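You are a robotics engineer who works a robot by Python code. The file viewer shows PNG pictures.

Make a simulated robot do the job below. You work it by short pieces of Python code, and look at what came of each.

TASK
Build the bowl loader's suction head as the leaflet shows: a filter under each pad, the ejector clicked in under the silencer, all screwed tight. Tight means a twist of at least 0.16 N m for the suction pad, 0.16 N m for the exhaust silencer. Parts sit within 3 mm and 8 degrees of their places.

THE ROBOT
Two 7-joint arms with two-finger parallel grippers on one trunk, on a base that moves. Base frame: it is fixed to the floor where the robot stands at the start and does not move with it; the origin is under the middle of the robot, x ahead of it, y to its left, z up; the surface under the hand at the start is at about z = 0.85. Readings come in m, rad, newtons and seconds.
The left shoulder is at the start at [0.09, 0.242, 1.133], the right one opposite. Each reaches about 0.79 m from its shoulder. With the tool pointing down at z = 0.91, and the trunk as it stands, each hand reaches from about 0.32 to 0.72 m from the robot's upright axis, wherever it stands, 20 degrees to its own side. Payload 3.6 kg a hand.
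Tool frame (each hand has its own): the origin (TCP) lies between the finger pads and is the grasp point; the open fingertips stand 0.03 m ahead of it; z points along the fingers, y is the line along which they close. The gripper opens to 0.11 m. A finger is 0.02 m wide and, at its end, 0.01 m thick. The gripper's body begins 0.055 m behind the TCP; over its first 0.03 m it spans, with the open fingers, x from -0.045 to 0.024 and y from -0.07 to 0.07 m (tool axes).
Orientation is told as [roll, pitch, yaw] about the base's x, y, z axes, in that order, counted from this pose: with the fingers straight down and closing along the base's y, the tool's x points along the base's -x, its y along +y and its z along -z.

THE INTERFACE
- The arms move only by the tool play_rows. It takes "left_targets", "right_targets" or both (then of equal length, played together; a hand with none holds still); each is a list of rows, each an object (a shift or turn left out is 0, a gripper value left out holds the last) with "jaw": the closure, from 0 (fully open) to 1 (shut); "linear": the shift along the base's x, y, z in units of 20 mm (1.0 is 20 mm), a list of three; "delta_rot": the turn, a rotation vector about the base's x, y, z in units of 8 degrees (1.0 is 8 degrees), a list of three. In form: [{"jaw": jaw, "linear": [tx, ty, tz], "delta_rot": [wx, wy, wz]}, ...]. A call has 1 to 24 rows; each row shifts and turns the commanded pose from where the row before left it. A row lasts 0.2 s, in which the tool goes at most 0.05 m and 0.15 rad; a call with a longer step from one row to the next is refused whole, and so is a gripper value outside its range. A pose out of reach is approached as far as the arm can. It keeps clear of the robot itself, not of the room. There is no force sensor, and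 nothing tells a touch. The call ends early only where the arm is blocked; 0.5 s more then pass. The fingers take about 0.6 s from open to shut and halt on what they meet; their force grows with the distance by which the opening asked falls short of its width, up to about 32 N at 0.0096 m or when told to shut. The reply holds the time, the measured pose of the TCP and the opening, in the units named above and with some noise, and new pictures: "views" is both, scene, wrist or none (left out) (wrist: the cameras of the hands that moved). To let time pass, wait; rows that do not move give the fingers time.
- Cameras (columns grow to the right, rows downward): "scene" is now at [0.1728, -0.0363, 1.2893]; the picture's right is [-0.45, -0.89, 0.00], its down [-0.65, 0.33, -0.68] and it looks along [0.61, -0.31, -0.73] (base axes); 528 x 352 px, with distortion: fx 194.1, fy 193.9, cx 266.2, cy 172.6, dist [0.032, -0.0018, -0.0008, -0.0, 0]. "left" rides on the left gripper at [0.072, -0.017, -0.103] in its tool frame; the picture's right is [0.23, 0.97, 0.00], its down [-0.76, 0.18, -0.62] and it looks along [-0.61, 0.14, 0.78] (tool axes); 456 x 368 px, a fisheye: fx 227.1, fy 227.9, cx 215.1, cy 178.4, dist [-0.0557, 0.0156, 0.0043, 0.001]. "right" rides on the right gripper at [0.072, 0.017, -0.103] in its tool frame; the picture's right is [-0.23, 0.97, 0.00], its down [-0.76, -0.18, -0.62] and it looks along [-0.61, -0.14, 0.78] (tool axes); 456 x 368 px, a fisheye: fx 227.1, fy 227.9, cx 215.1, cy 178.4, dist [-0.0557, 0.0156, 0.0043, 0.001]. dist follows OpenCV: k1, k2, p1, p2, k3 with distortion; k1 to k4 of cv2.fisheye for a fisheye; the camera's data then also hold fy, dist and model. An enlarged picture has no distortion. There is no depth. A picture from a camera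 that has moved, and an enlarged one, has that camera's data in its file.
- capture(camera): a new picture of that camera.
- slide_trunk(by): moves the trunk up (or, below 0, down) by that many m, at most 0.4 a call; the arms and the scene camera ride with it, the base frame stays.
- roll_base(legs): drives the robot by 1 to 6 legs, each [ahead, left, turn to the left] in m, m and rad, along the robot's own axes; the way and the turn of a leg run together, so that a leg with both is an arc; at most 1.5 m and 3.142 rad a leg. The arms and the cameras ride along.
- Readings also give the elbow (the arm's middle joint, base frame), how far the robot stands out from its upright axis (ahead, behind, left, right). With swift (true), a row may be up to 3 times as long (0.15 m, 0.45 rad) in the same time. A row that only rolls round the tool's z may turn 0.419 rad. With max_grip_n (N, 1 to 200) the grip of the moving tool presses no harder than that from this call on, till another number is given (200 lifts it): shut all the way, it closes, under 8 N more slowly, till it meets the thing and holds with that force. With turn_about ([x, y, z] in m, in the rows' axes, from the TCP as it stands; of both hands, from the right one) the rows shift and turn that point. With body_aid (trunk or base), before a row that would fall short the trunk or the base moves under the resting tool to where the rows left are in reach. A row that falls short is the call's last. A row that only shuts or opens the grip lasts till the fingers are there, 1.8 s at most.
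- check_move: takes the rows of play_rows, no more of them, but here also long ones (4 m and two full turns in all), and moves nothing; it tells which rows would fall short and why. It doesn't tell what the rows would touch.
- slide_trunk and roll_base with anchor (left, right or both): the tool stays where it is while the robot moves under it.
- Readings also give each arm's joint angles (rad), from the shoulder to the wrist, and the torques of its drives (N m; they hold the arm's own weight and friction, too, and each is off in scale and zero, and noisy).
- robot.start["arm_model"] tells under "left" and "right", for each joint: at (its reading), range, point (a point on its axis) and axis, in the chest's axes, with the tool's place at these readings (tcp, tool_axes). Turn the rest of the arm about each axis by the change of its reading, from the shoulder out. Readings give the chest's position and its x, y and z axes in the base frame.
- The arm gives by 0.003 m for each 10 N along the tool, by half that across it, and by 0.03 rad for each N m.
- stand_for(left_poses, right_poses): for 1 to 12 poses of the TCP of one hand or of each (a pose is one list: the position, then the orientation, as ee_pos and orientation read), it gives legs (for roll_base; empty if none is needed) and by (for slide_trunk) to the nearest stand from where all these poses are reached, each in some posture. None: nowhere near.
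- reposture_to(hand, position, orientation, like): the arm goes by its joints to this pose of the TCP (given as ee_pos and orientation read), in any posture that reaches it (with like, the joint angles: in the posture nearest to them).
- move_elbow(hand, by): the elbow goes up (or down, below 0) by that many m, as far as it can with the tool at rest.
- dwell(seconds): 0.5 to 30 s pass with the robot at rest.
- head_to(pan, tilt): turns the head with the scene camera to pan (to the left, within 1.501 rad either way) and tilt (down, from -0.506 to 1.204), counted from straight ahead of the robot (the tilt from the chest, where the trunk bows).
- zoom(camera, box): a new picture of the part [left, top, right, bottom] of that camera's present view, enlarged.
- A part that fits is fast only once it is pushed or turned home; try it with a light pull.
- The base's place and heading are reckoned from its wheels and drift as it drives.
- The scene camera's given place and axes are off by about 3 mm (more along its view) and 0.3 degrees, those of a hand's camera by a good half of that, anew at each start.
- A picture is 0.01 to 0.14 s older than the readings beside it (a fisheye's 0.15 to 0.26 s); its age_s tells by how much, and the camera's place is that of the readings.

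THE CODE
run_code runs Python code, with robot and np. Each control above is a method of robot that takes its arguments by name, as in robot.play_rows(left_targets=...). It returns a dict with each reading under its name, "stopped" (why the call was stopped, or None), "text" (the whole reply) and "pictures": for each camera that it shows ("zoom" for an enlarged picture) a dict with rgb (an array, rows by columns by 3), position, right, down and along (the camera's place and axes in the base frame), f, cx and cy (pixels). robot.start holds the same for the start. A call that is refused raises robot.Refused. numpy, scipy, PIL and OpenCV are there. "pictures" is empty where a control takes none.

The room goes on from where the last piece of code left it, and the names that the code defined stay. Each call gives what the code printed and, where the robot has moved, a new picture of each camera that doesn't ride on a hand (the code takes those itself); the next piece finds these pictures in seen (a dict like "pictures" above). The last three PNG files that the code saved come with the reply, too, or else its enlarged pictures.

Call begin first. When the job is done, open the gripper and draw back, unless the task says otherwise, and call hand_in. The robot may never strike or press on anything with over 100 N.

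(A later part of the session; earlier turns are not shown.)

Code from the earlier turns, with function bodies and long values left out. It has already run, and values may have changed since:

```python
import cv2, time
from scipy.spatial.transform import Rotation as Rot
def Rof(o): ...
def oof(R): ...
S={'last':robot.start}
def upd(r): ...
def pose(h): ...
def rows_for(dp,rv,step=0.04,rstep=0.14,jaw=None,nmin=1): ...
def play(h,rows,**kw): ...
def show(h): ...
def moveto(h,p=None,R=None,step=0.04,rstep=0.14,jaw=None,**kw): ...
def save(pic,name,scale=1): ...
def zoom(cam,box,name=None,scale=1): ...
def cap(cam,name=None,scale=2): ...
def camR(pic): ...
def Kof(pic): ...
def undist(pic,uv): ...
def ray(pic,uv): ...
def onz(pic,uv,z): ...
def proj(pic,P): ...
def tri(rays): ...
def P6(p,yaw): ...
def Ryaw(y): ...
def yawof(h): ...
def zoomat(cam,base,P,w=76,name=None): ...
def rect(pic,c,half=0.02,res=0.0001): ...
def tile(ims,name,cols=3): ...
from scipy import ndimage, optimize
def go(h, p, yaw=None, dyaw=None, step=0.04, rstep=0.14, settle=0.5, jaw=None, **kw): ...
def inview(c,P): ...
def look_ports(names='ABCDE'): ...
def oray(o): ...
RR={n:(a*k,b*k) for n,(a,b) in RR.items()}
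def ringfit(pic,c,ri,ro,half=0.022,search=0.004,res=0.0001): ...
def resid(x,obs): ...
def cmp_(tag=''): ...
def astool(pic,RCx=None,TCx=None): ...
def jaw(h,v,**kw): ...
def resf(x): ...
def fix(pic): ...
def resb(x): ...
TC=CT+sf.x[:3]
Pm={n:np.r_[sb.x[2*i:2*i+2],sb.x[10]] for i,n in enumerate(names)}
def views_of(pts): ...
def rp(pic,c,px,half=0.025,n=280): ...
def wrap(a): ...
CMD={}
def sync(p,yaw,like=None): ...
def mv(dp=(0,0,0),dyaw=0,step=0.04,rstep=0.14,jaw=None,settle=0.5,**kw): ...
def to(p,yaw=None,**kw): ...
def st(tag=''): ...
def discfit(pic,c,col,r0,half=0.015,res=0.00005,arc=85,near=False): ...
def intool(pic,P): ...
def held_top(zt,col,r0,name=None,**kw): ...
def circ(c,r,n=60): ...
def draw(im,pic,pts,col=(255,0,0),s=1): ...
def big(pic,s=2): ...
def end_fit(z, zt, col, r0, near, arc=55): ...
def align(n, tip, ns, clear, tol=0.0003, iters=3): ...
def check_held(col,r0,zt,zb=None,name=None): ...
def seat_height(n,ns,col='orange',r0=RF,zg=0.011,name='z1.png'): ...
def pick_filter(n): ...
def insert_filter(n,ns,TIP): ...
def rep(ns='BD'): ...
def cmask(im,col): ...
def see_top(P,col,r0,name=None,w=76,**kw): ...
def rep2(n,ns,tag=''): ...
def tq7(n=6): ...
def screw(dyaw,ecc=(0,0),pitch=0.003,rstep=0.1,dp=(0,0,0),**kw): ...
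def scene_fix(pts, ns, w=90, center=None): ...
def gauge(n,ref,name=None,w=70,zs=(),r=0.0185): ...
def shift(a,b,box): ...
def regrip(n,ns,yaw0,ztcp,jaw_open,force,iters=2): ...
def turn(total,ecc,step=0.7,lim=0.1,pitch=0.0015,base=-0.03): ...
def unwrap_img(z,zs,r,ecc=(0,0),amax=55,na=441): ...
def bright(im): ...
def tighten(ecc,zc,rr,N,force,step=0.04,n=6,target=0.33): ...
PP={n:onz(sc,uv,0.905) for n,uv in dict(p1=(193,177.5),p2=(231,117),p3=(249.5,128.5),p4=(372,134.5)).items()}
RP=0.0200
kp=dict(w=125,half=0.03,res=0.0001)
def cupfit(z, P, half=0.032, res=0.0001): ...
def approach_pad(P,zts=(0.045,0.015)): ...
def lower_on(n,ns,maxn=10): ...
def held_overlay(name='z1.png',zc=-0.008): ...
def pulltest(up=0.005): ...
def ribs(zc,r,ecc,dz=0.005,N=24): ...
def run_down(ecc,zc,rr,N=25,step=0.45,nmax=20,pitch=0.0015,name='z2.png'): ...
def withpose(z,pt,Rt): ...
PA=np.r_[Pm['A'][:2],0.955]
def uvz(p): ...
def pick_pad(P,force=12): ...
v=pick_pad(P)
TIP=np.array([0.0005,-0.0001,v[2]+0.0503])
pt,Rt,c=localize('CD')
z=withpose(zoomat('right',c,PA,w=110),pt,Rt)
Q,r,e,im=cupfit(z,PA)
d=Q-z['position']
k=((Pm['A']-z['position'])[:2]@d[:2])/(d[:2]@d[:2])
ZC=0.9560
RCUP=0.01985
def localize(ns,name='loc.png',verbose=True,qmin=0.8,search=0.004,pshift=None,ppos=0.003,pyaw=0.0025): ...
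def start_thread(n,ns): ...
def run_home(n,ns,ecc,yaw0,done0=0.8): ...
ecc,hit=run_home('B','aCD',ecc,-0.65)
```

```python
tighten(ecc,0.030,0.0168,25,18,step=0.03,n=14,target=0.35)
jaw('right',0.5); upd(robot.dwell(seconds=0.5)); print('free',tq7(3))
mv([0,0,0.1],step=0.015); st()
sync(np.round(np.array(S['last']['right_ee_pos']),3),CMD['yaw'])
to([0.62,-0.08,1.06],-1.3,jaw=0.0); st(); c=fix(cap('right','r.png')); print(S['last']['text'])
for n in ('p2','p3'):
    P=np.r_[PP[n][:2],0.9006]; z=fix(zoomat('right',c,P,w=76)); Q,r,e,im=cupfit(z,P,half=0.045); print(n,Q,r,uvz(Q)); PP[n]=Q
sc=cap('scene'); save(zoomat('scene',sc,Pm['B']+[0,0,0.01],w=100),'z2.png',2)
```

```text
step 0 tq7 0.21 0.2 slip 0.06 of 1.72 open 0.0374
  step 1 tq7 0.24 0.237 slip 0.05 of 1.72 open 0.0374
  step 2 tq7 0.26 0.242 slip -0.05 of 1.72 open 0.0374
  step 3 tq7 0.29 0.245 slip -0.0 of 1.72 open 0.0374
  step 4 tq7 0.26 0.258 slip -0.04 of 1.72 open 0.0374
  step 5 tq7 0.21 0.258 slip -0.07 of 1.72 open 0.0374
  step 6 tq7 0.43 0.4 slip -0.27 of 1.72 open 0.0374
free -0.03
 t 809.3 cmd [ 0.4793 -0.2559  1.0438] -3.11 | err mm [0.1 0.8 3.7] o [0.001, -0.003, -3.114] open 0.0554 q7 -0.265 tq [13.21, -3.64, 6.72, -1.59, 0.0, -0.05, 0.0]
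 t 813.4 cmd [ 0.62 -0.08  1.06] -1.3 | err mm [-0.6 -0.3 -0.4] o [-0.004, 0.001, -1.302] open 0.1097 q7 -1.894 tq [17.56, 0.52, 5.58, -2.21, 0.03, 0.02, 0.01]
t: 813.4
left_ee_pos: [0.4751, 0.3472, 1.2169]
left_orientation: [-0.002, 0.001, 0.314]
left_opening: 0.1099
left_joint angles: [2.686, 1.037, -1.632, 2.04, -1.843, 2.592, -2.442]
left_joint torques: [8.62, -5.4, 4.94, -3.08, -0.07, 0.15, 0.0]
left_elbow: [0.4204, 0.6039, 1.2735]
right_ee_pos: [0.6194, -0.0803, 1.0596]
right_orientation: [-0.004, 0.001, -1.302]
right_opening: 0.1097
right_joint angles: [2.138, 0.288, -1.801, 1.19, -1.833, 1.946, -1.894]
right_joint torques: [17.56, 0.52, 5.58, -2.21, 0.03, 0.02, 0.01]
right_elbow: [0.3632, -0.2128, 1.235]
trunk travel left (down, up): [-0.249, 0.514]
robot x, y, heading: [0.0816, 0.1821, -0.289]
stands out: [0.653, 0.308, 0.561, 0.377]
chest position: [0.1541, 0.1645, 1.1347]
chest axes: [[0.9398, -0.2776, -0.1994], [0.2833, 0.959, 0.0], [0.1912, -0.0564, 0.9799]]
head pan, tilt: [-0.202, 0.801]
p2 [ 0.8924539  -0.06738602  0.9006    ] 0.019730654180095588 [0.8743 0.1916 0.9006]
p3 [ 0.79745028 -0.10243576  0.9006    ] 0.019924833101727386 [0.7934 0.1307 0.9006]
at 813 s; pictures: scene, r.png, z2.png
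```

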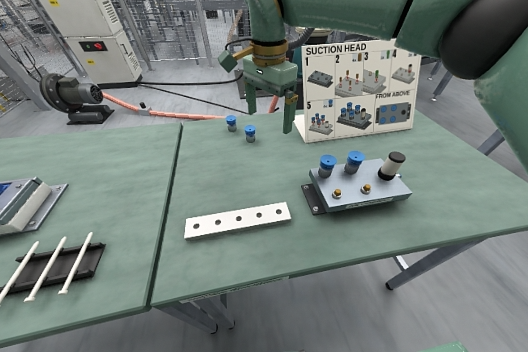

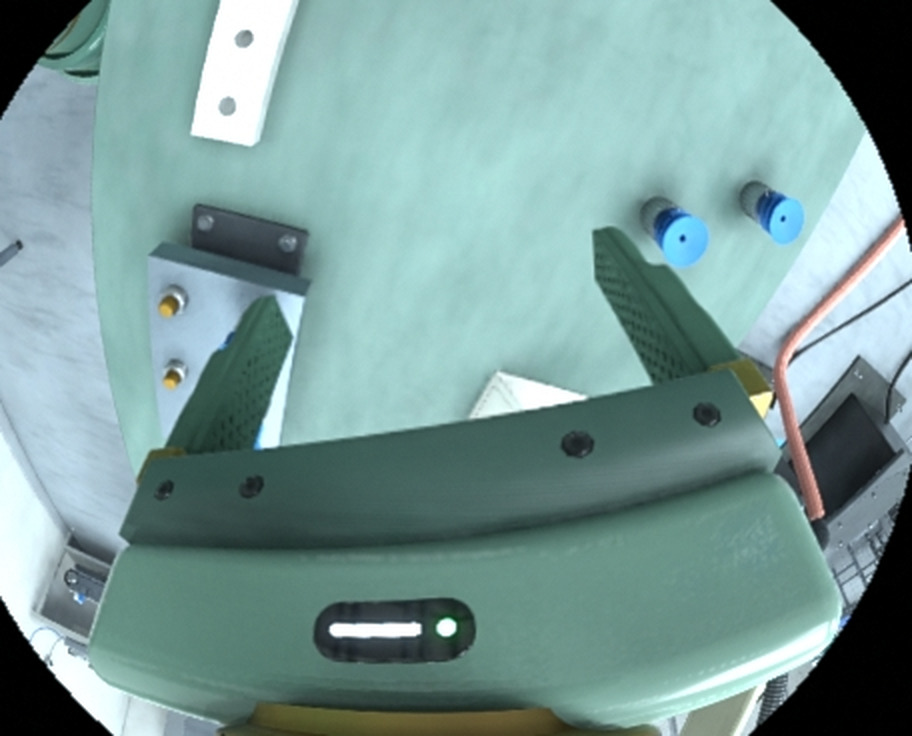

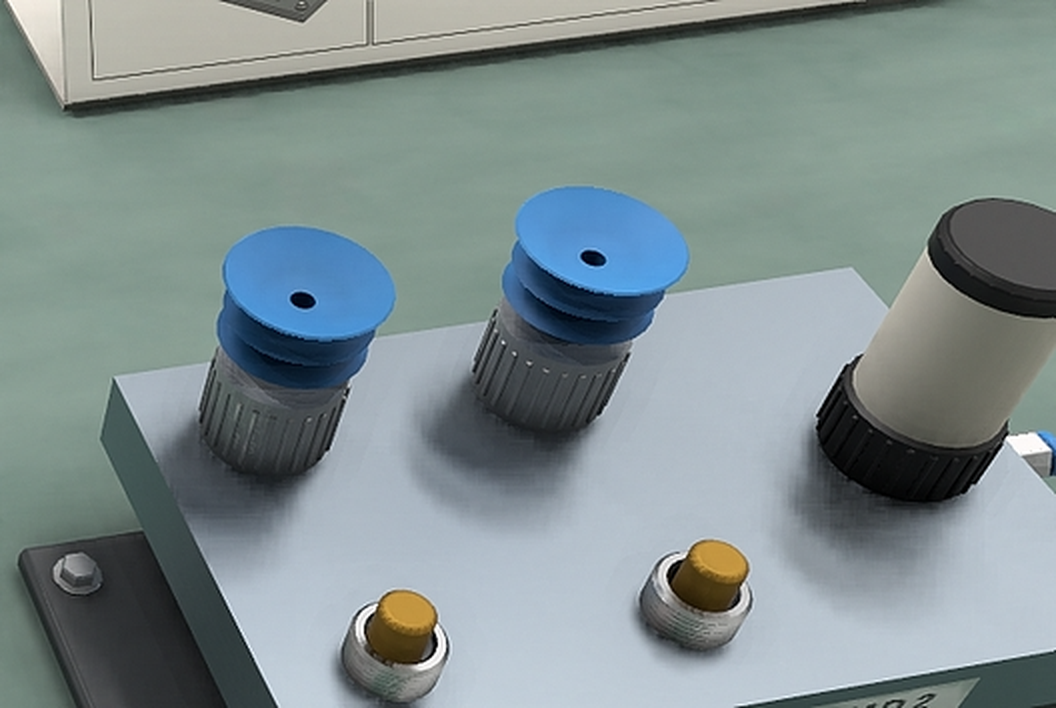

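```python
print('edge',uvz(onz(c,(97/2,200/2),0.85)),uvz(onz(c,(125/2,370/2),0.85)))
to([0.60,-0.06,1.08]); 
r=upd(robot.roll_base(legs=[[0.02,0,0],[0,0,1.15]],anchor='right')); print(r['text'])
r=upd(robot.head_to(pan=-1.25,tilt=0.8))
```

```text
edge [0.3356 0.0051 0.85  ] [ 0.3545 -0.1945  0.85  ]
t: 820.6
left_ee_pos: [0.324, 0.5408, 1.2159]
left_orientation: [-0.003, 0.002, 0.939]
left_opening: 0.1099
left_joint angles: [2.686, 1.037, -1.632, 2.04, -1.843, 2.592, -2.442]
left_joint torques: [8.78, -6.06, 4.92, -3.23, -0.07, 0.16, -0.02]
left_elbow: [0.1319, 0.7134, 1.2741]
right_ee_pos: [0.6002, -0.0602, 1.0786]
right_orientation: [0.004, 0.003, -1.299]
right_opening: 0.1097
right_joint angles: [2.555, 1.388, -1.948, 2.059, -2.133, 2.347, -1.686]
right_joint torques: [7.88, -8.17, 5.8, -1.98, 0.02, -0.06, -0.08]
right_elbow: [0.4347, -0.2831, 1.1821]
trunk travel left (down, up): [-0.247, 0.516]
robot x, y, heading: [0.1057, 0.1814, 0.34]
stands out: [0.458, 0.304, 0.561, 0.612]
chest position: [0.1725, 0.2025, 1.1348]
chest axes: [[0.9245, 0.3251, -0.1992], [-0.3318, 0.9434, 0.0], [0.1879, 0.0661, 0.98]]
head pan, tilt: [-0.202, 0.801]
cut short: leg 2
at 822 s; pictures: scene
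```

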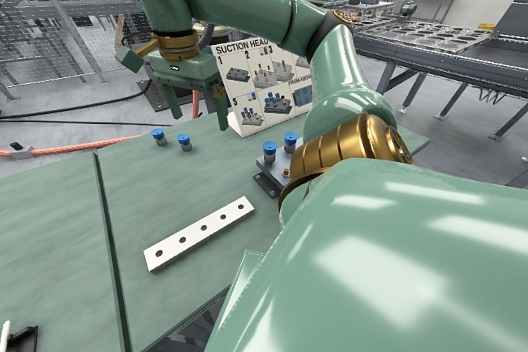

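```python
sync(np.round(np.array(S['last']['right_ee_pos']),3),CMD['yaw']); st()
for n in ('p3','p2'):
    P=PP[n]; rows=rows_for(np.r_[P[:2],1.0]-CMD['p'],[0,0,0],step=0.05)+rows_for([0,0,-0.11],[0,0,0],step=0.05)
    print(n,robot.check_move(right_targets=rows)['text'])
P=PP['p3']
to([P[0],P[1],1.03],step=0.03,jaw=0.42); st(); print(S['last']['right_elbow'],S['last']['right_joint angles'])
c=fix(cap('right','r.png'))
for n in ('p2','p3'):
    z=fix(zoomat('right',c,PP[n],w=110)); Q,r,e,im=cupfit(z,PP[n],half=0.045); print(n,Q,r,e,uvz(Q)); PP[n+'n']=Q
```

```text
t 822.9 cmd [ 0.6   -0.06   1.078] -1.3 | err mm [-0.6  0.3  1.2] o [0.003, 0.003, -1.299] open 0.1097 q7 -1.684 tq [8.11, -7.03, 5.66, -1.24, 0.0, 0.0, 0.01]
p3 every row is in reach
p2 right hand would fall short: row 7 (row 7: the arm is stretched; short by 0.024 m and 0.0 rad; the last pose is in reach with the trunk moved by -0.1 m; with body_aid the robot looks for a place from which the rows are in reach)
 t 825.3 cmd [ 0.7975 -0.1024  1.03  ] -1.3 | err mm [-0.8  1.1  0.7] o [-0.003, -0.002, -1.3] open 0.0635 q7 -2.089 tq [15.5, -4.32, 5.92, -1.04, 0.01, -0.02, 0.0]
[0.526, -0.1924, 1.1973] [2.189, 0.991, -1.976, 1.107, -2.011, 1.997, -2.089]
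p2 [ 0.89429588 -0.06514619  0.9006    ] 0.020019890290680933 0.02944152273108916 [0.8754 0.1943 0.9006]
p3 [ 0.79849571 -0.10029066  0.9006    ] 0.020048264223643683 0.033729881742425305 [0.7937 0.1331 0.9006]
at 825 s; pictures: scene, r.png
```

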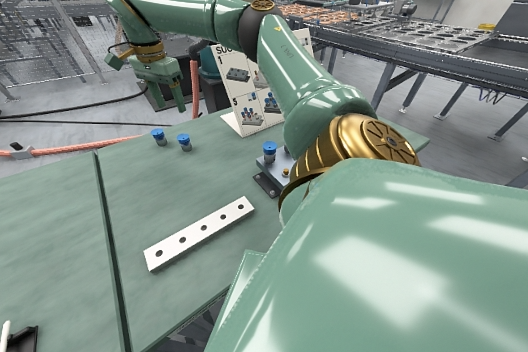

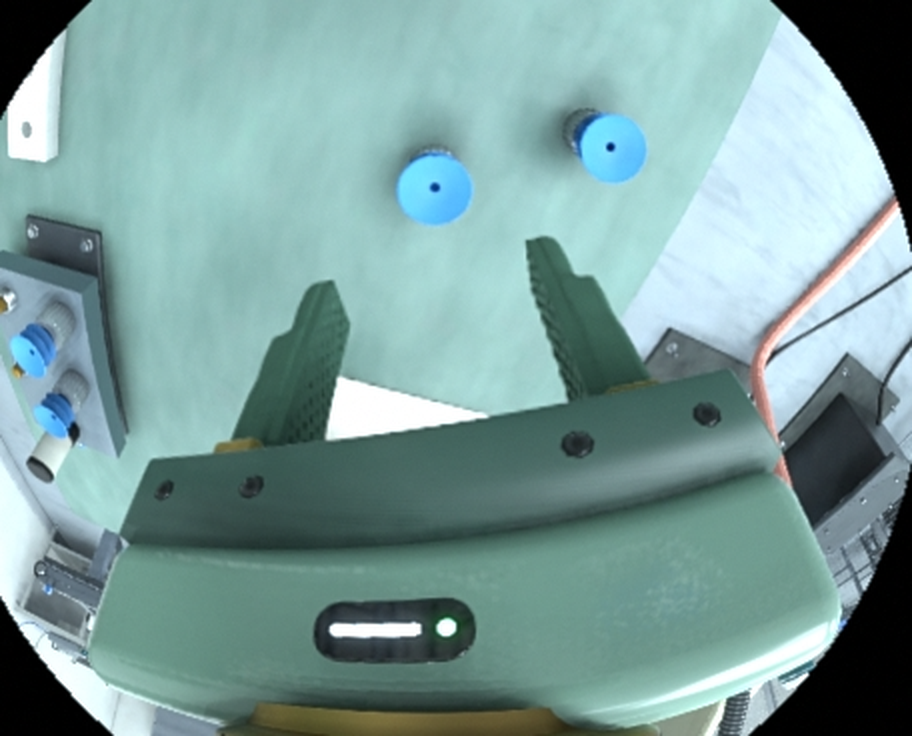

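```python
PP['p2']=PP['p2n']; PP['p3']=PP['p3n']
to([0.60,0.02,1.06],-3.6,jaw=0,rstep=0.14); st()
c=fix(cap('right','r.png'))
r=upd(robot.play_rows(left_targets=rows_for([0,0,0],[0,0,2.2]))); print(r['left_ee_pos'],r['left_orientation'])
L2=cap('left','l.png')
```

```text
t 829.6 cmd [0.6  0.02 1.06] 2.683 | err mm [-1.1  1.  -0.6] o [0.002, -0.005, 2.682] open 0.1101 q7 0.906 tq [10.76, -2.52, 6.03, -2.13, 0.03, 0.01, -0.06]
[0.3251, 0.5406, 1.2161] [-0.002, -0.001, 3.14]
at 833 s; pictures: scene, r.png, l.png
```

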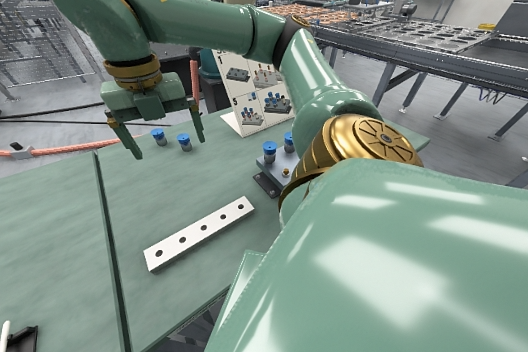

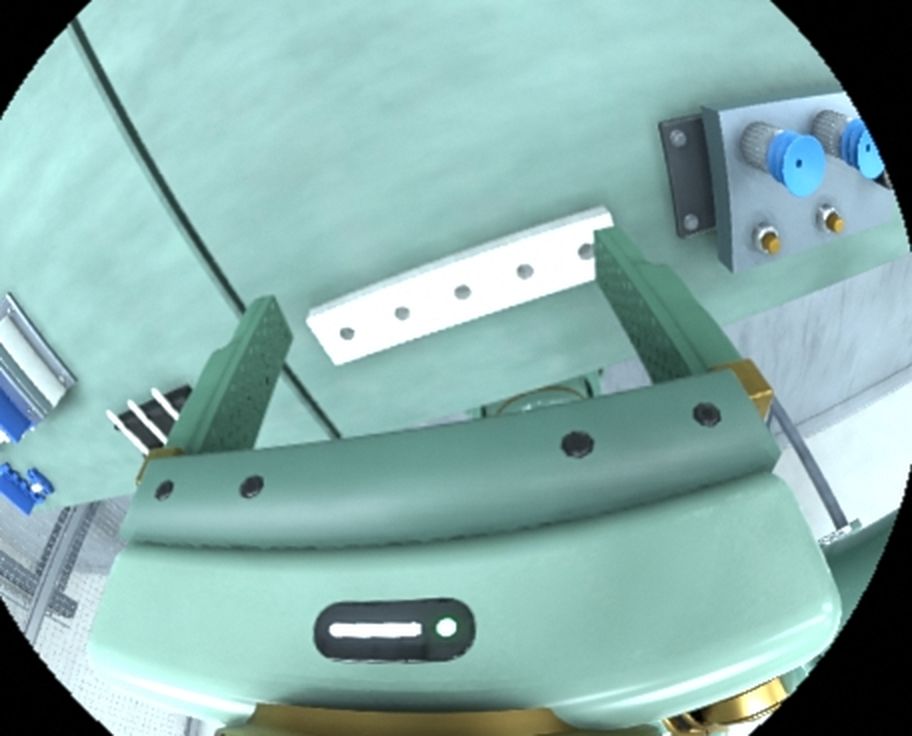

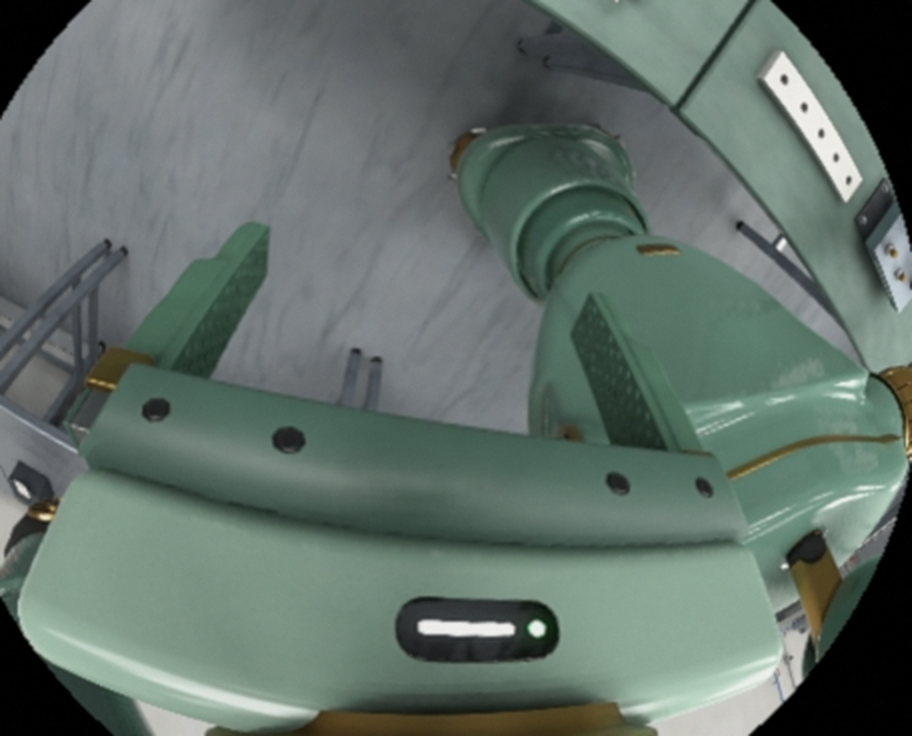

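```python
r=upd(robot.roll_base(legs=[[0,0,0.4]])); print(r['stopped']); print(r['text'])
CMD['yaw']=CMD['yaw']+wrap(yawof('right')-CMD['yaw'])
sync(np.round(np.array(S['last']['right_ee_pos']),3),CMD['yaw']); st()
P=PP['p2']; rows=rows_for(np.r_[P[:2],1.01]-CMD['p'],[0,0,-1.6-CMD['yaw']],step=0.05,rstep=0.15)+rows_for([0,0,-0.12],[0,0,0],step=0.05)
t=robot.check_move(right_targets=rows)['text']; print(t)
if 'every row' in t:
    to([P[0],P[1],1.01],-1.6,jaw=0.42); st(); print(S['last']['right_elbow'],S['last']['right_joint angles'])
    c=fix(cap('right','r.png'))
    for n in ('p2','p3'):
        z=fix(zoomat('right',c,PP[n],w=125)); Q,r,e,im=cupfit(z,PP[n],half=0.045); print(n,Q,r,e,uvz(Q)); PP[n+'n']=Q
```

```text
None
t: 834.6
left_ee_pos: [0.1656, 0.5974, 1.2162]
left_orientation: [-0.001, 0.001, -2.748]
left_opening: 0.1099
left_joint angles: [2.594, 1.033, -1.517, 2.039, -1.937, 2.693, -0.286]
left_joint torques: [8.45, -5.38, 4.77, -2.99, -0.08, 0.09, -0.03]
left_elbow: [-0.0684, 0.6895, 1.2667]
right_ee_pos: [0.622, 0.2259, 1.0602]
right_orientation: [0.005, -0.005, 3.082]
right_opening: 0.1101
right_joint angles: [2.084, 1.19, -1.52, 2.086, -2.117, 2.276, 0.904]
right_joint torques: [10.73, -1.97, 6.26, -1.93, 0.0, 0.07, 0.02]
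right_elbow: [0.6237, -0.0558, 1.1733]
trunk travel left (down, up): [-0.247, 0.516]
robot x, y, heading: [0.1061, 0.1798, 0.739]
stands out: [0.476, 0.324, 0.561, 0.586]
chest position: [0.158, 0.229, 1.1322]
chest axes: [[0.7253, 0.6588, -0.1999], [-0.6725, 0.7401, -0.0008], [0.1474, 0.135, 0.9798]]
head pan, tilt: [-1.25, 0.801]
 t 835.2 cmd [0.622 0.226 1.06 ] 3.082 | err mm [-0.4  0.2  0.3] o [0.003, -0.005, 3.082] open 0.1101 q7 0.909 tq [10.54, -2.55, 5.82, -1.37, 0.07, 0.03, -0.08]
every row is in reach
 t 838.9 cmd [ 0.8943 -0.0651  1.01  ] -1.6 | err mm [-0.3 -0.8 -1.5] o [0.002, 0.002, -1.6] open 0.064 q7 -2.098 tq [9.9, -5.43, 4.33, 0.54, 0.01, 0.03, -0.02]
[0.6082, -0.087, 1.1571] [2.08, 1.319, -1.731, 0.771, -2.349, 2.129, -2.098]
p2 [ 0.89309091 -0.06511943  0.9006    ] 0.020106439824429754 0.03251589580001435 [0.8743 0.1939 0.9006]
p3 [ 0.79727942 -0.10033     0.9006    ] 0.019923902181872732 0.056828187552798025 [0.7926 0.1327 0.9006]
at 839 s; pictures: scene, r.png
```

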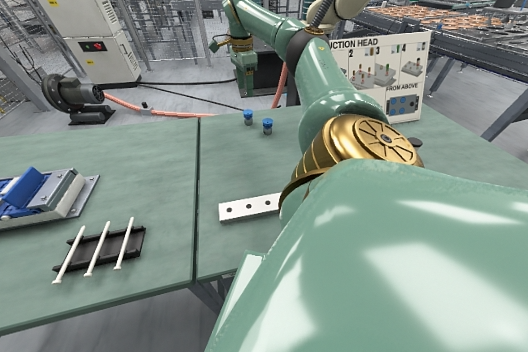

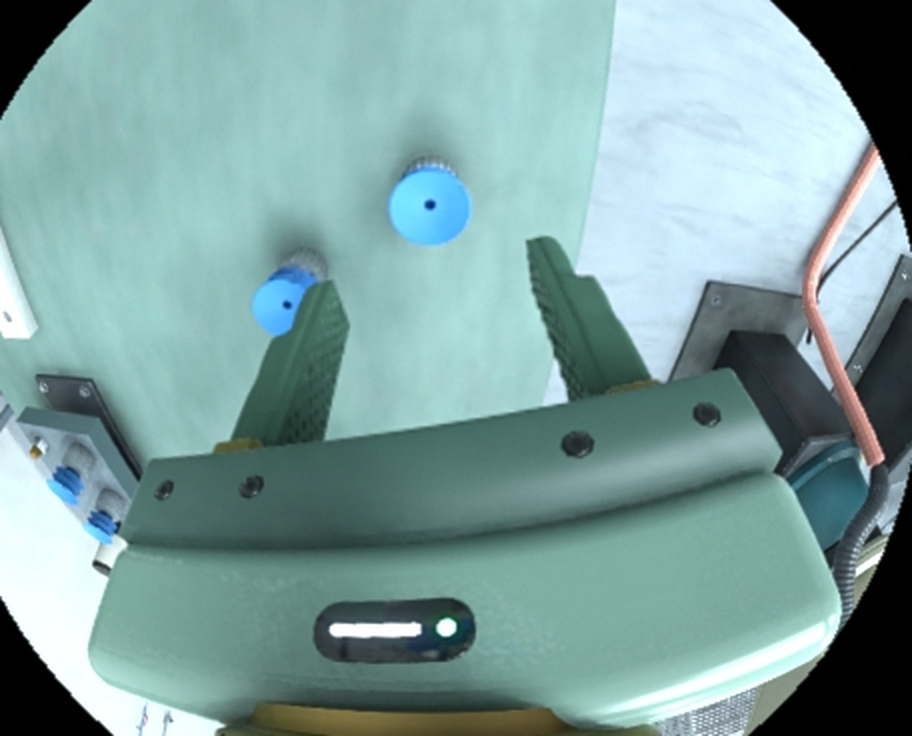

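```python
P=PP['p2n']
to([P[0],P[1],0.975],step=0.015)
v=pick_pad(P); zg=CMD['p'][2]-0.03
to([CMD['p'][0],CMD['p'][1],0.99],step=0.02,settle=0)
SPOT=np.array([0.650,-0.059])
to([*SPOT,0.99],step=0.03,settle=0); to([*SPOT,zg+0.012],step=0.015); st(); print(S['last']['right_elbow'],zg)
held_overlay(zc=v[2]); cap('right','r.png')
```

```text
rim [ 0.8933 -0.0654  0.9006] r 20.06 res 0.034 in tool mm [-1.52  0.32 74.06] scaled [-1.3   0.37 73.52]
  rim [ 0.893  -0.0651  0.9006] r 20.0 res 0.034 in tool mm [-0.54 -0.46 40.43] scaled [-0.52 -0.45 40.4 ]
  rim [ 0.8929 -0.0664  0.9006] r 20.15 res 0.034 in tool mm [-0.36  0.22 15.55] scaled [ 0.17  0.33 14.69]
  rim [ 0.8921 -0.0661  0.9006] r 20.23 res 0.031 in tool mm [-0.79 -0.67  1.29] scaled [ 0.05 -0.48  0.1 ]
  rim [ 0.8929 -0.0668  0.9006] r 20.37 res 0.034 in tool mm [-1.59 -0.31 -6.36] scaled [-0.23 -0.02 -8.11]
gripped t 849.2 cmd [ 0.893  -0.0665  0.8928] -1.6 | err mm [-0.3  0.3 -0.5] o [-0.006, 0.0, -1.6] open 0.0378 q7 -1.878 tq [10.2, 0.88, 4.87, -1.4, 0.01, -0.04, 0.0]
 t 857.5 cmd [ 0.65   -0.059   0.9048] -1.6 | err mm [-0.9 -1.6 -0.9] o [0.001, 0.0, -1.599] open 0.0378 q7 -1.473 tq [0.61, -4.6, 6.52, 0.84, 0.04, 0.02, -0.08]
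[0.4195, -0.2358, 1.0748] 0.8927845686064089
at 857 s; pictures: scene, z1.png, r.png
```

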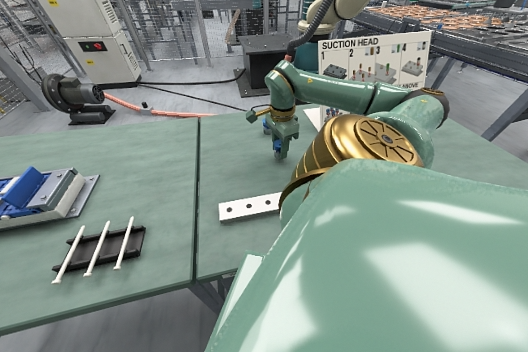

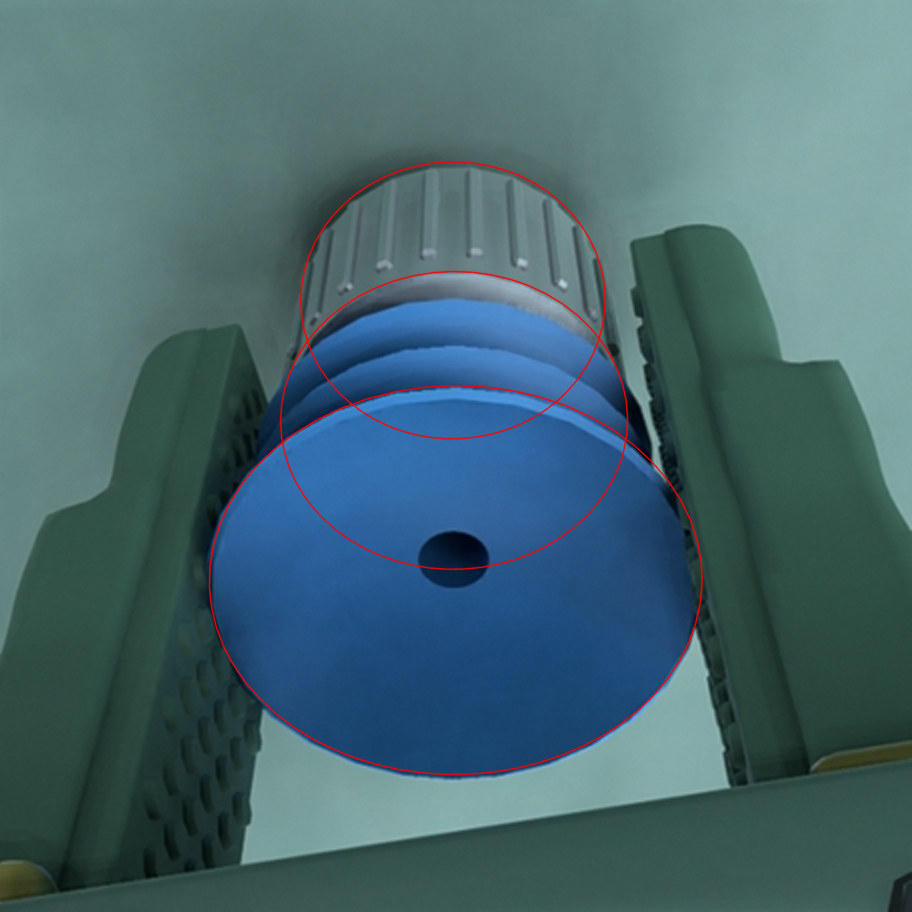

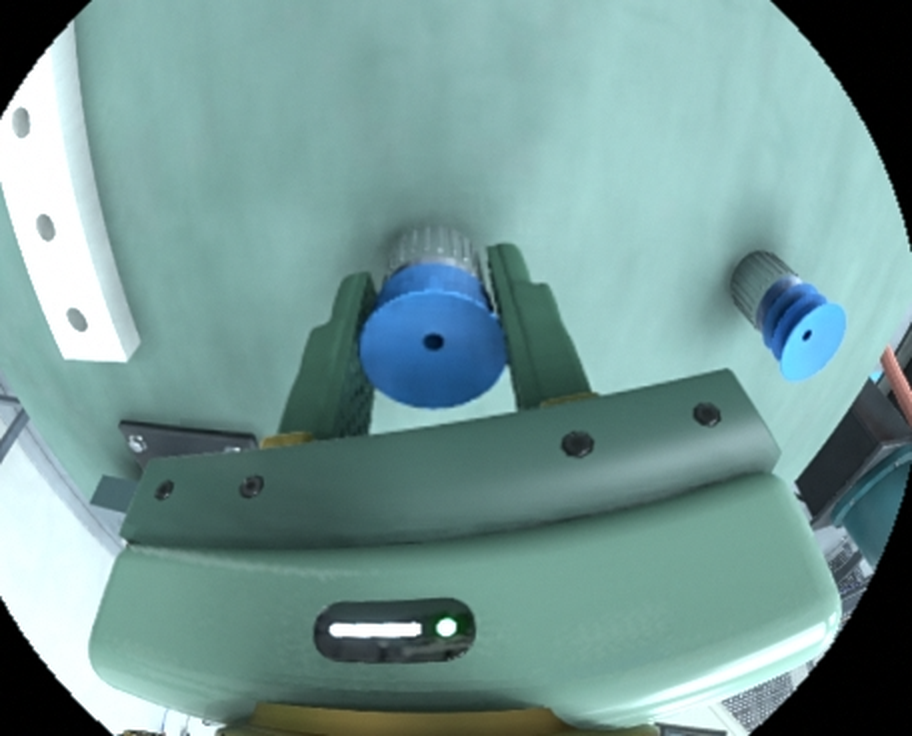

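```python
r=upd(robot.move_elbow(hand='right',by=0.08)); print(r['stopped'],r['right_elbow']); st()
to([*SPOT,zg+0.003],step=0.003); st()
to([*SPOT,zg-0.0005],step=0.001); st()
jaw('right',0.42); upd(robot.dwell(seconds=0.5))
mv([0,0,0.09],step=0.015); st()
Q,Qs,z=see_top(np.r_[SPOT,0.9006],'blue',RP,'z2.png',arc=100,**kp); PP['p5']=Q
P=PP['p3n']
to([P[0],P[1],0.985],step=0.03,settle=0); to([P[0],P[1],0.975]); st(); print(S['last']['right_elbow'])
v=pick_pad(P)
to([CMD['p'][0],CMD['p'][1],1.06],step=0.02); st(); print(S['last']['right_elbow'])
```

```text
None [0.4262, -0.2346, 1.1524]
 t 858.8 cmd [ 0.65   -0.059   0.9048] -1.6 | err mm [-1.  -1.8 -0.9] o [0.001, 0.0, -1.599] open 0.0378 q7 -1.26 tq [0.97, 2.66, 6.19, -0.32, -0.02, 0.09, -0.04]
 t 860.4 cmd [ 0.65   -0.059   0.8958] -1.6 | err mm [-1.2 -0.4  0. ] o [0.001, 0.0, -1.599] open 0.0378 q7 -1.243 tq [0.92, 2.94, 6.37, -0.28, 0.04, 0.06, 0.01]
 t 862.2 cmd [ 0.65   -0.059   0.8923] -1.6 | err mm [ 0.1  0.2 -0.1] o [0.001, 0.0, -1.599] open 0.0378 q7 -1.237 tq [0.66, 2.35, 6.09, -0.26, 0.04, -0.07, -0.04]
 t 865.5 cmd [ 0.65   -0.059   0.9823] -1.6 | err mm [-0.4 -0.2 -1.2] o [-0.001, 0.0, -1.599] open 0.0637 q7 -1.389 tq [0.71, 3.09, 6.3, -1.02, 0.01, 0.03, -0.09]
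  rim [ 0.6487 -0.0577  0.9006] r 20.01 res 0.03 in tool mm [-0.72 -0.22 81.14] scaled [-0.69 -0.21 81.05]
 t 868.1 cmd [ 0.7973 -0.1003  0.975 ] -1.6 | err mm [ 0.1 -0.2 -1. ] o [-0.003, 0.001, -1.599] open 0.0637 q7 -1.761 tq [4.94, 7.95, 6.68, -1.04, 0.0, 0.03, 0.01]
[0.5218, -0.1902, 1.156]
  rim [ 0.7981 -0.1007  0.9006] r 20.2 res 0.031 in tool mm [-1.93  1.06 76.23] scaled [-1.17  1.21 74.42]
  rim [ 0.7983 -0.1009  0.9006] r 20.14 res 0.032 in tool mm [2.900e-01 2.000e-02 4.057e+01] scaled [ 0.78  0.13 39.59]
  rim [ 0.7975 -0.1024  0.9006] r 20.37 res 0.034 in tool mm [-1.12 -0.22 17.51] scaled [ 0.22  0.07 15.34]
  rim [ 0.7978 -0.1003  0.9006] r 20.07 res 0.032 in tool mm [-0.4   0.47 -0.08] scaled [-0.15  0.52 -0.43]
  rim [ 0.7989 -0.1013  0.9006] r 20.08 res 0.033 in tool mm [-0.28 -0.26 -8.2 ] scaled [ 0.   -0.2  -8.56]
gripped t 877.4 cmd [ 0.7992 -0.1008  0.8926] -1.6 | err mm [-0.5 -0.2  0.6] o [-0.001, -0.002, -1.601] open 0.0373 q7 -1.616 tq [4.44, 6.48, 6.34, -1.07, -0.1, -0.01, -0.09]
 t 883.5 cmd [ 0.7992 -0.1008  1.06  ] -1.6 | err mm [-0.1 -2.2 -0.3] o [0.0, -0.003, -1.601] open 0.0373 q7 -2.044 tq [4.92, 9.54, 6.45, -0.12, 0.08, 0.06, -0.04]
[0.5309, -0.1794, 1.1659]
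at 883 s; pictures: scene, z2.png, z1.png
```

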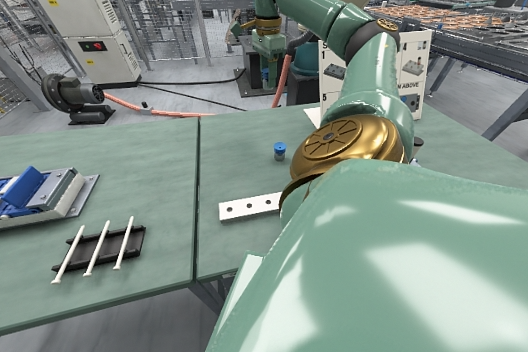

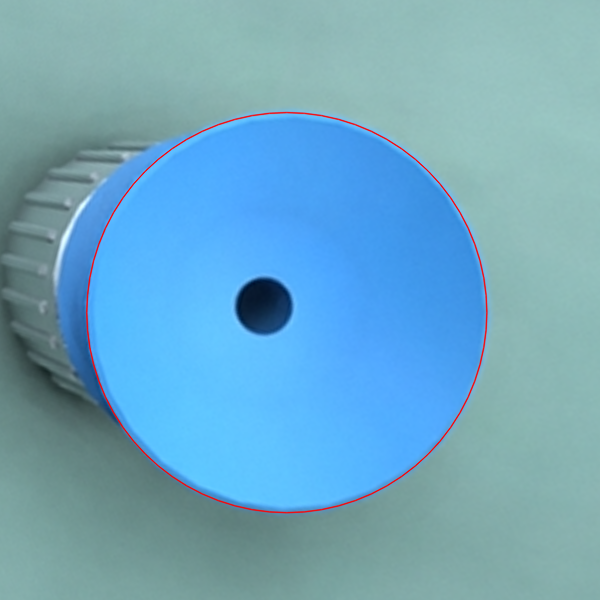

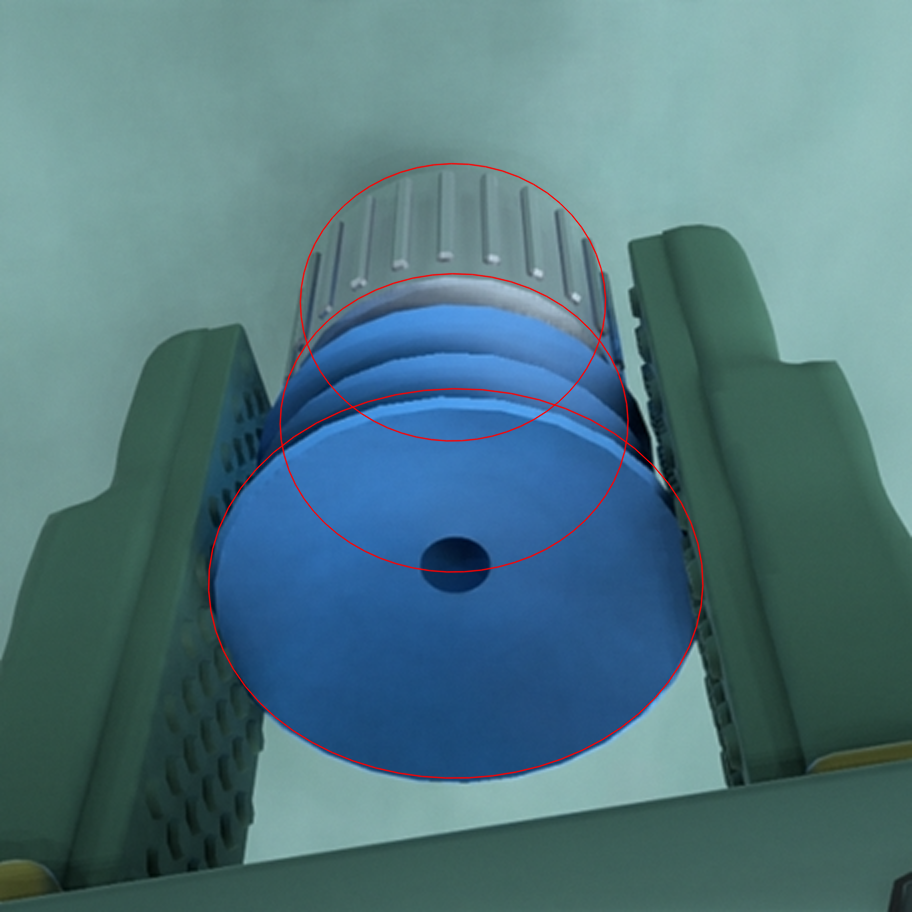

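```python
to([0.61,0.17,1.07],step=0.03); st(); print(S['last']['right_elbow'])
r=upd(robot.roll_base(legs=[[0,0,-1.028],[-0.02,0,0]])); print(r['stopped']); print(r['text'])
CMD['yaw']=CMD['yaw']+wrap(yawof('right')-CMD['yaw'])
sync(np.round(np.array(S['last']['right_ee_pos']),3),CMD['yaw']); st()
upd(robot.head_to(pan=-0.2,tilt=0.8))
to([Pm['D'][0],Pm['D'][1],1.04],-1.87,step=0.03); st(); print(S['last']['right_elbow'],S['last']['right_joint angles'])
cap('right','r.png')
pt,Rt,c=localize('abCD',search=0.008,ppos=0.01,pyaw=0.02)
print('cam-derived',np.round(c['pt'],4),np.round(oof(c['Rt']),4))
```

```text
t 886.9 cmd [0.61 0.17 1.07] -1.6 | err mm [-1.1 -1.4 -3.6] o [-0.003, 0.0, -1.598] open 0.0373 q7 -1.005 tq [8.54, 2.73, 5.36, -1.39, 0.09, 0.01, -0.06]
[0.6079, -0.0914, 1.1292]
None
t: 890.9
left_ee_pos: [0.4774, 0.3462, 1.2167]
left_orientation: [-0.003, -0.001, 2.506]
left_opening: 0.1099
left_joint angles: [2.569, 1.038, -1.51, 2.049, -1.936, 2.677, -0.272]
left_joint torques: [9.4, -5.16, 5.09, -3.28, -0.05, 0.18, -0.02]
left_elbow: [0.4366, 0.5939, 1.267]
right_ee_pos: [0.3375, -0.2533, 1.0686]
right_orientation: [-0.002, 0.0, -2.629]
right_opening: 0.0373
right_joint angles: [1.524, 1.316, -0.831, 2.213, -2.433, 2.684, -1.004]
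right_joint torques: [9.3, 1.94, 5.79, -1.82, 0.06, 0.03, -0.07]
right_elbow: [0.1121, -0.3855, 1.1294]
trunk travel left (down, up): [-0.252, 0.511]
robot x, y, heading: [0.0846, 0.1885, -0.29]
stands out: [0.457, 0.31, 0.561, 0.611]
chest position: [0.1533, 0.1664, 1.1379]
chest axes: [[0.9393, -0.2826, -0.1948], [0.2881, 0.9576, 0.0], [0.1865, -0.0561, 0.9808]]
head pan, tilt: [-1.25, 0.801]
 t 892.1 cmd [ 0.338 -0.253  1.069] -2.629 | err mm [-0.5  0.2  0.6] o [-0.004, 0.0, -2.629] open 0.0373 q7 -1.009 tq [9.3, 2.3, 5.2, -1.26, -0.12, 0.11, -0.09]
 t 896.0 cmd [ 0.4075 -0.234   1.04  ] -1.87 | err mm [ 0.6 -0.1  0.5] o [0.0, 0.002, -1.869] open 0.0373 q7 -1.536 tq [10.92, 0.91, 6.59, -0.67, 0.04, 0.02, -0.02]
[0.1739, -0.3775, 1.138] [1.754, 1.136, -1.199, 2.061, -2.325, 2.417, -1.536]
  loc ['b', 'C', 'D'] pt [ 0.4065 -0.2348  1.0411] o [ 6.0000e-04  2.5000e-03 -1.8731e+00] cost 5.5 pt-cmd [-1.  -0.8  1.1]
cam-derived [ 0.4079 -0.2331  1.042 ] [-5.00e-04  2.00e-03 -1.87e+00]
at 896 s; pictures: scene, r.png, loc.png
```

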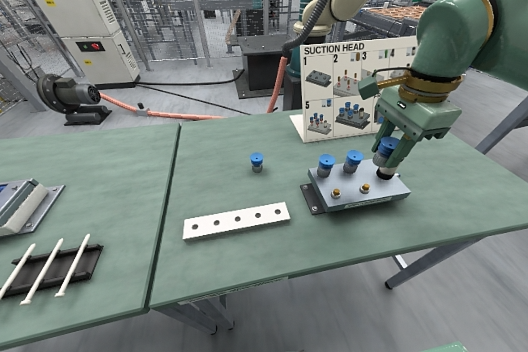

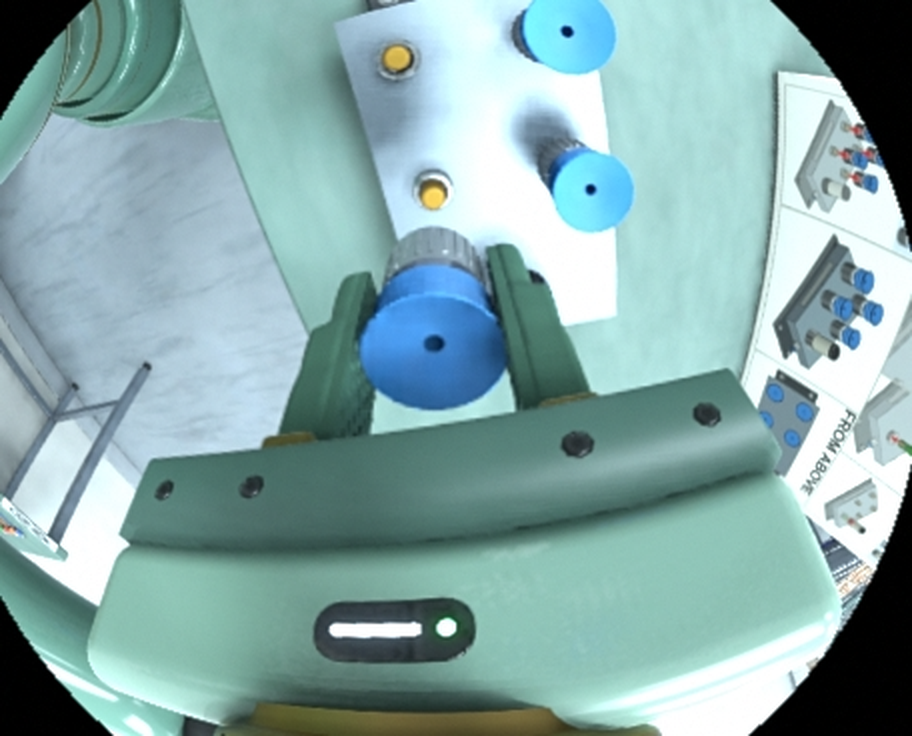

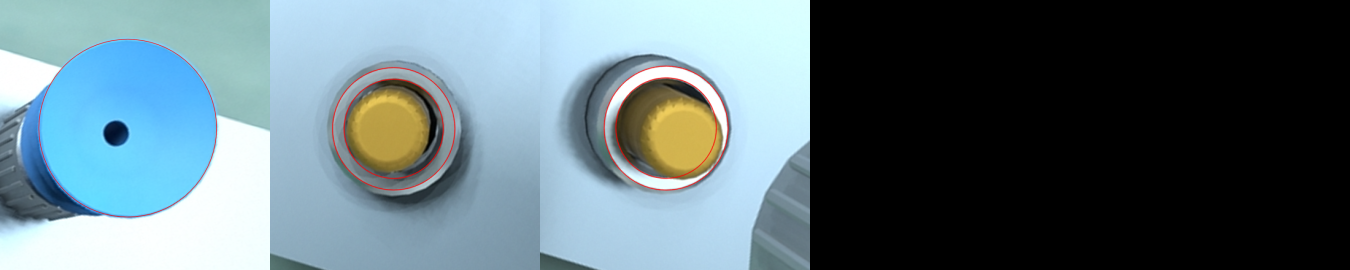

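```python
localize.__defaults__=('loc.png',True,0.8,0.0045,None,0.003,0.004)
TIP=np.array([0.0001,0.0,0.0418])
to([Pm['D'][0]+0.001,Pm['D'][1]+0.0008,0.995],-1.3,step=0.015); st()
e,pt,Rt=align('D',TIP,'abC',0.014,tol=0.0005,iters=2)
cap('right','r.png')
tp=lower_on('D','abC')
ecc=start_thread('D','abC'); held_overlay(zc=v[2])
```

```text
t 898.1 cmd [ 0.4085 -0.2332  0.995 ] -1.3 | err mm [0.3 1.  0.3] o [-0.006, 0.0, -1.298] open 0.0373 q7 -1.984 tq [10.73, 1.1, 6.68, -0.53, 0.0, 0.01, 0.0]
  loc ['a', 'C'] pt [ 0.4072 -0.2334  0.9964] o [-2.3000e-03  6.0000e-04 -1.2996e+00] cost 1.2 pt-cmd [-1.3 -0.2  1.4]
  err mm [  0.46  -0.67 -26.48]
  loc ['a', 'C'] pt [ 0.4076 -0.2338  0.9697] o [ 7.0000e-03  1.2000e-03 -1.3017e+00] cost 1.2 pt-cmd [-1.4  0.   1.2]
  err mm [-0.31 -0.37  0.27]
 tip-port [ 0.28  0.38 13.78] pt-cmd [-1.4  0.   1.2] tilt [0.007 0.001] yaw err -0.002 q7 -1.937 tq [11.1, 6.32, -0.06]
 tip-port [-0.17  0.27  6.26] pt-cmd [-1.5  0.1  1.5] tilt [0.003 0.004] yaw err -0.002 q7 -1.93 tq [11.13, 6.54, 0.0]
 tip-port [ 0.11 -0.77  0.84] pt-cmd [-1.2 -0.8  1.3] tilt [0.    0.005] yaw err -0.003 q7 -1.925 tq [11.27, 6.68, 0.02]
 tip-port [-0.23  0.5  -0.37] pt-cmd [-1.6  0.2  1.6] tilt [0.003 0.002] yaw err -0.004 q7 -1.916 tq [11.86, 6.55, -0.01]
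 tip-port [ 0.17  0.16 -2.55] pt-cmd [-1.1  0.1  0.9] tilt [-0.002  0.004] yaw err -0.004 q7 -1.918 tq [11.25, 7.37, -0.05]
 tip-port [-0.08  0.15 -4.38] pt-cmd [-1.5  0.4  0.6] tilt [ 0.001 -0.002] yaw err -0.004 q7 -1.911 tq [12.35, 7.21, -0.01]
 tip-port [-0.1   0.13 -4.38] pt-cmd [-1.5  0.4  2.1] tilt [ 0.001 -0.003] yaw err -0.004 q7 -1.911 tq [10.12, 5.94, -0.06]
 tip-port [-0.03  0.09 -4.45] pt-cmd [-1.4  0.4  3.5] tilt [ 0.001 -0.003] yaw err -0.003 q7 -1.911 tq [9.97, 5.28, 0.07]
 tip-port [-0.07  0.11 -4.4 ] pt-cmd [-1.5  0.4  3.6] tilt [ 0.001 -0.003] yaw err -0.004 q7 -1.911 tq [9.97, 5.28, 0.07]
  ecc [-0.17  0.09  0.  ]
  loc ['C'] pt [ 0.4077 -0.234   0.9517] o [ 8.0000e-04 -2.1000e-03 -1.7003e+00] cost 0.4 pt-cmd [-1.2  0.3  3.8]
-1.7 tip-port [ 0.28  0.02 -4.27] pt-cmd [-1.2  0.3  3.8] tilt [ 0.001 -0.002] yaw err -0.0 q7 -1.529 tq [9.36, 5.15, 0.02]
-2.1 tip-port [ 0.14  0.1  -4.62] pt-cmd [-1.4  0.4  3.6] tilt [ 0.002 -0.002] yaw err 0.001 q7 -1.152 tq [9.48, 5.18, 0.01]
at 914 s; pictures: scene, r.png, loc.png, z1.png
```

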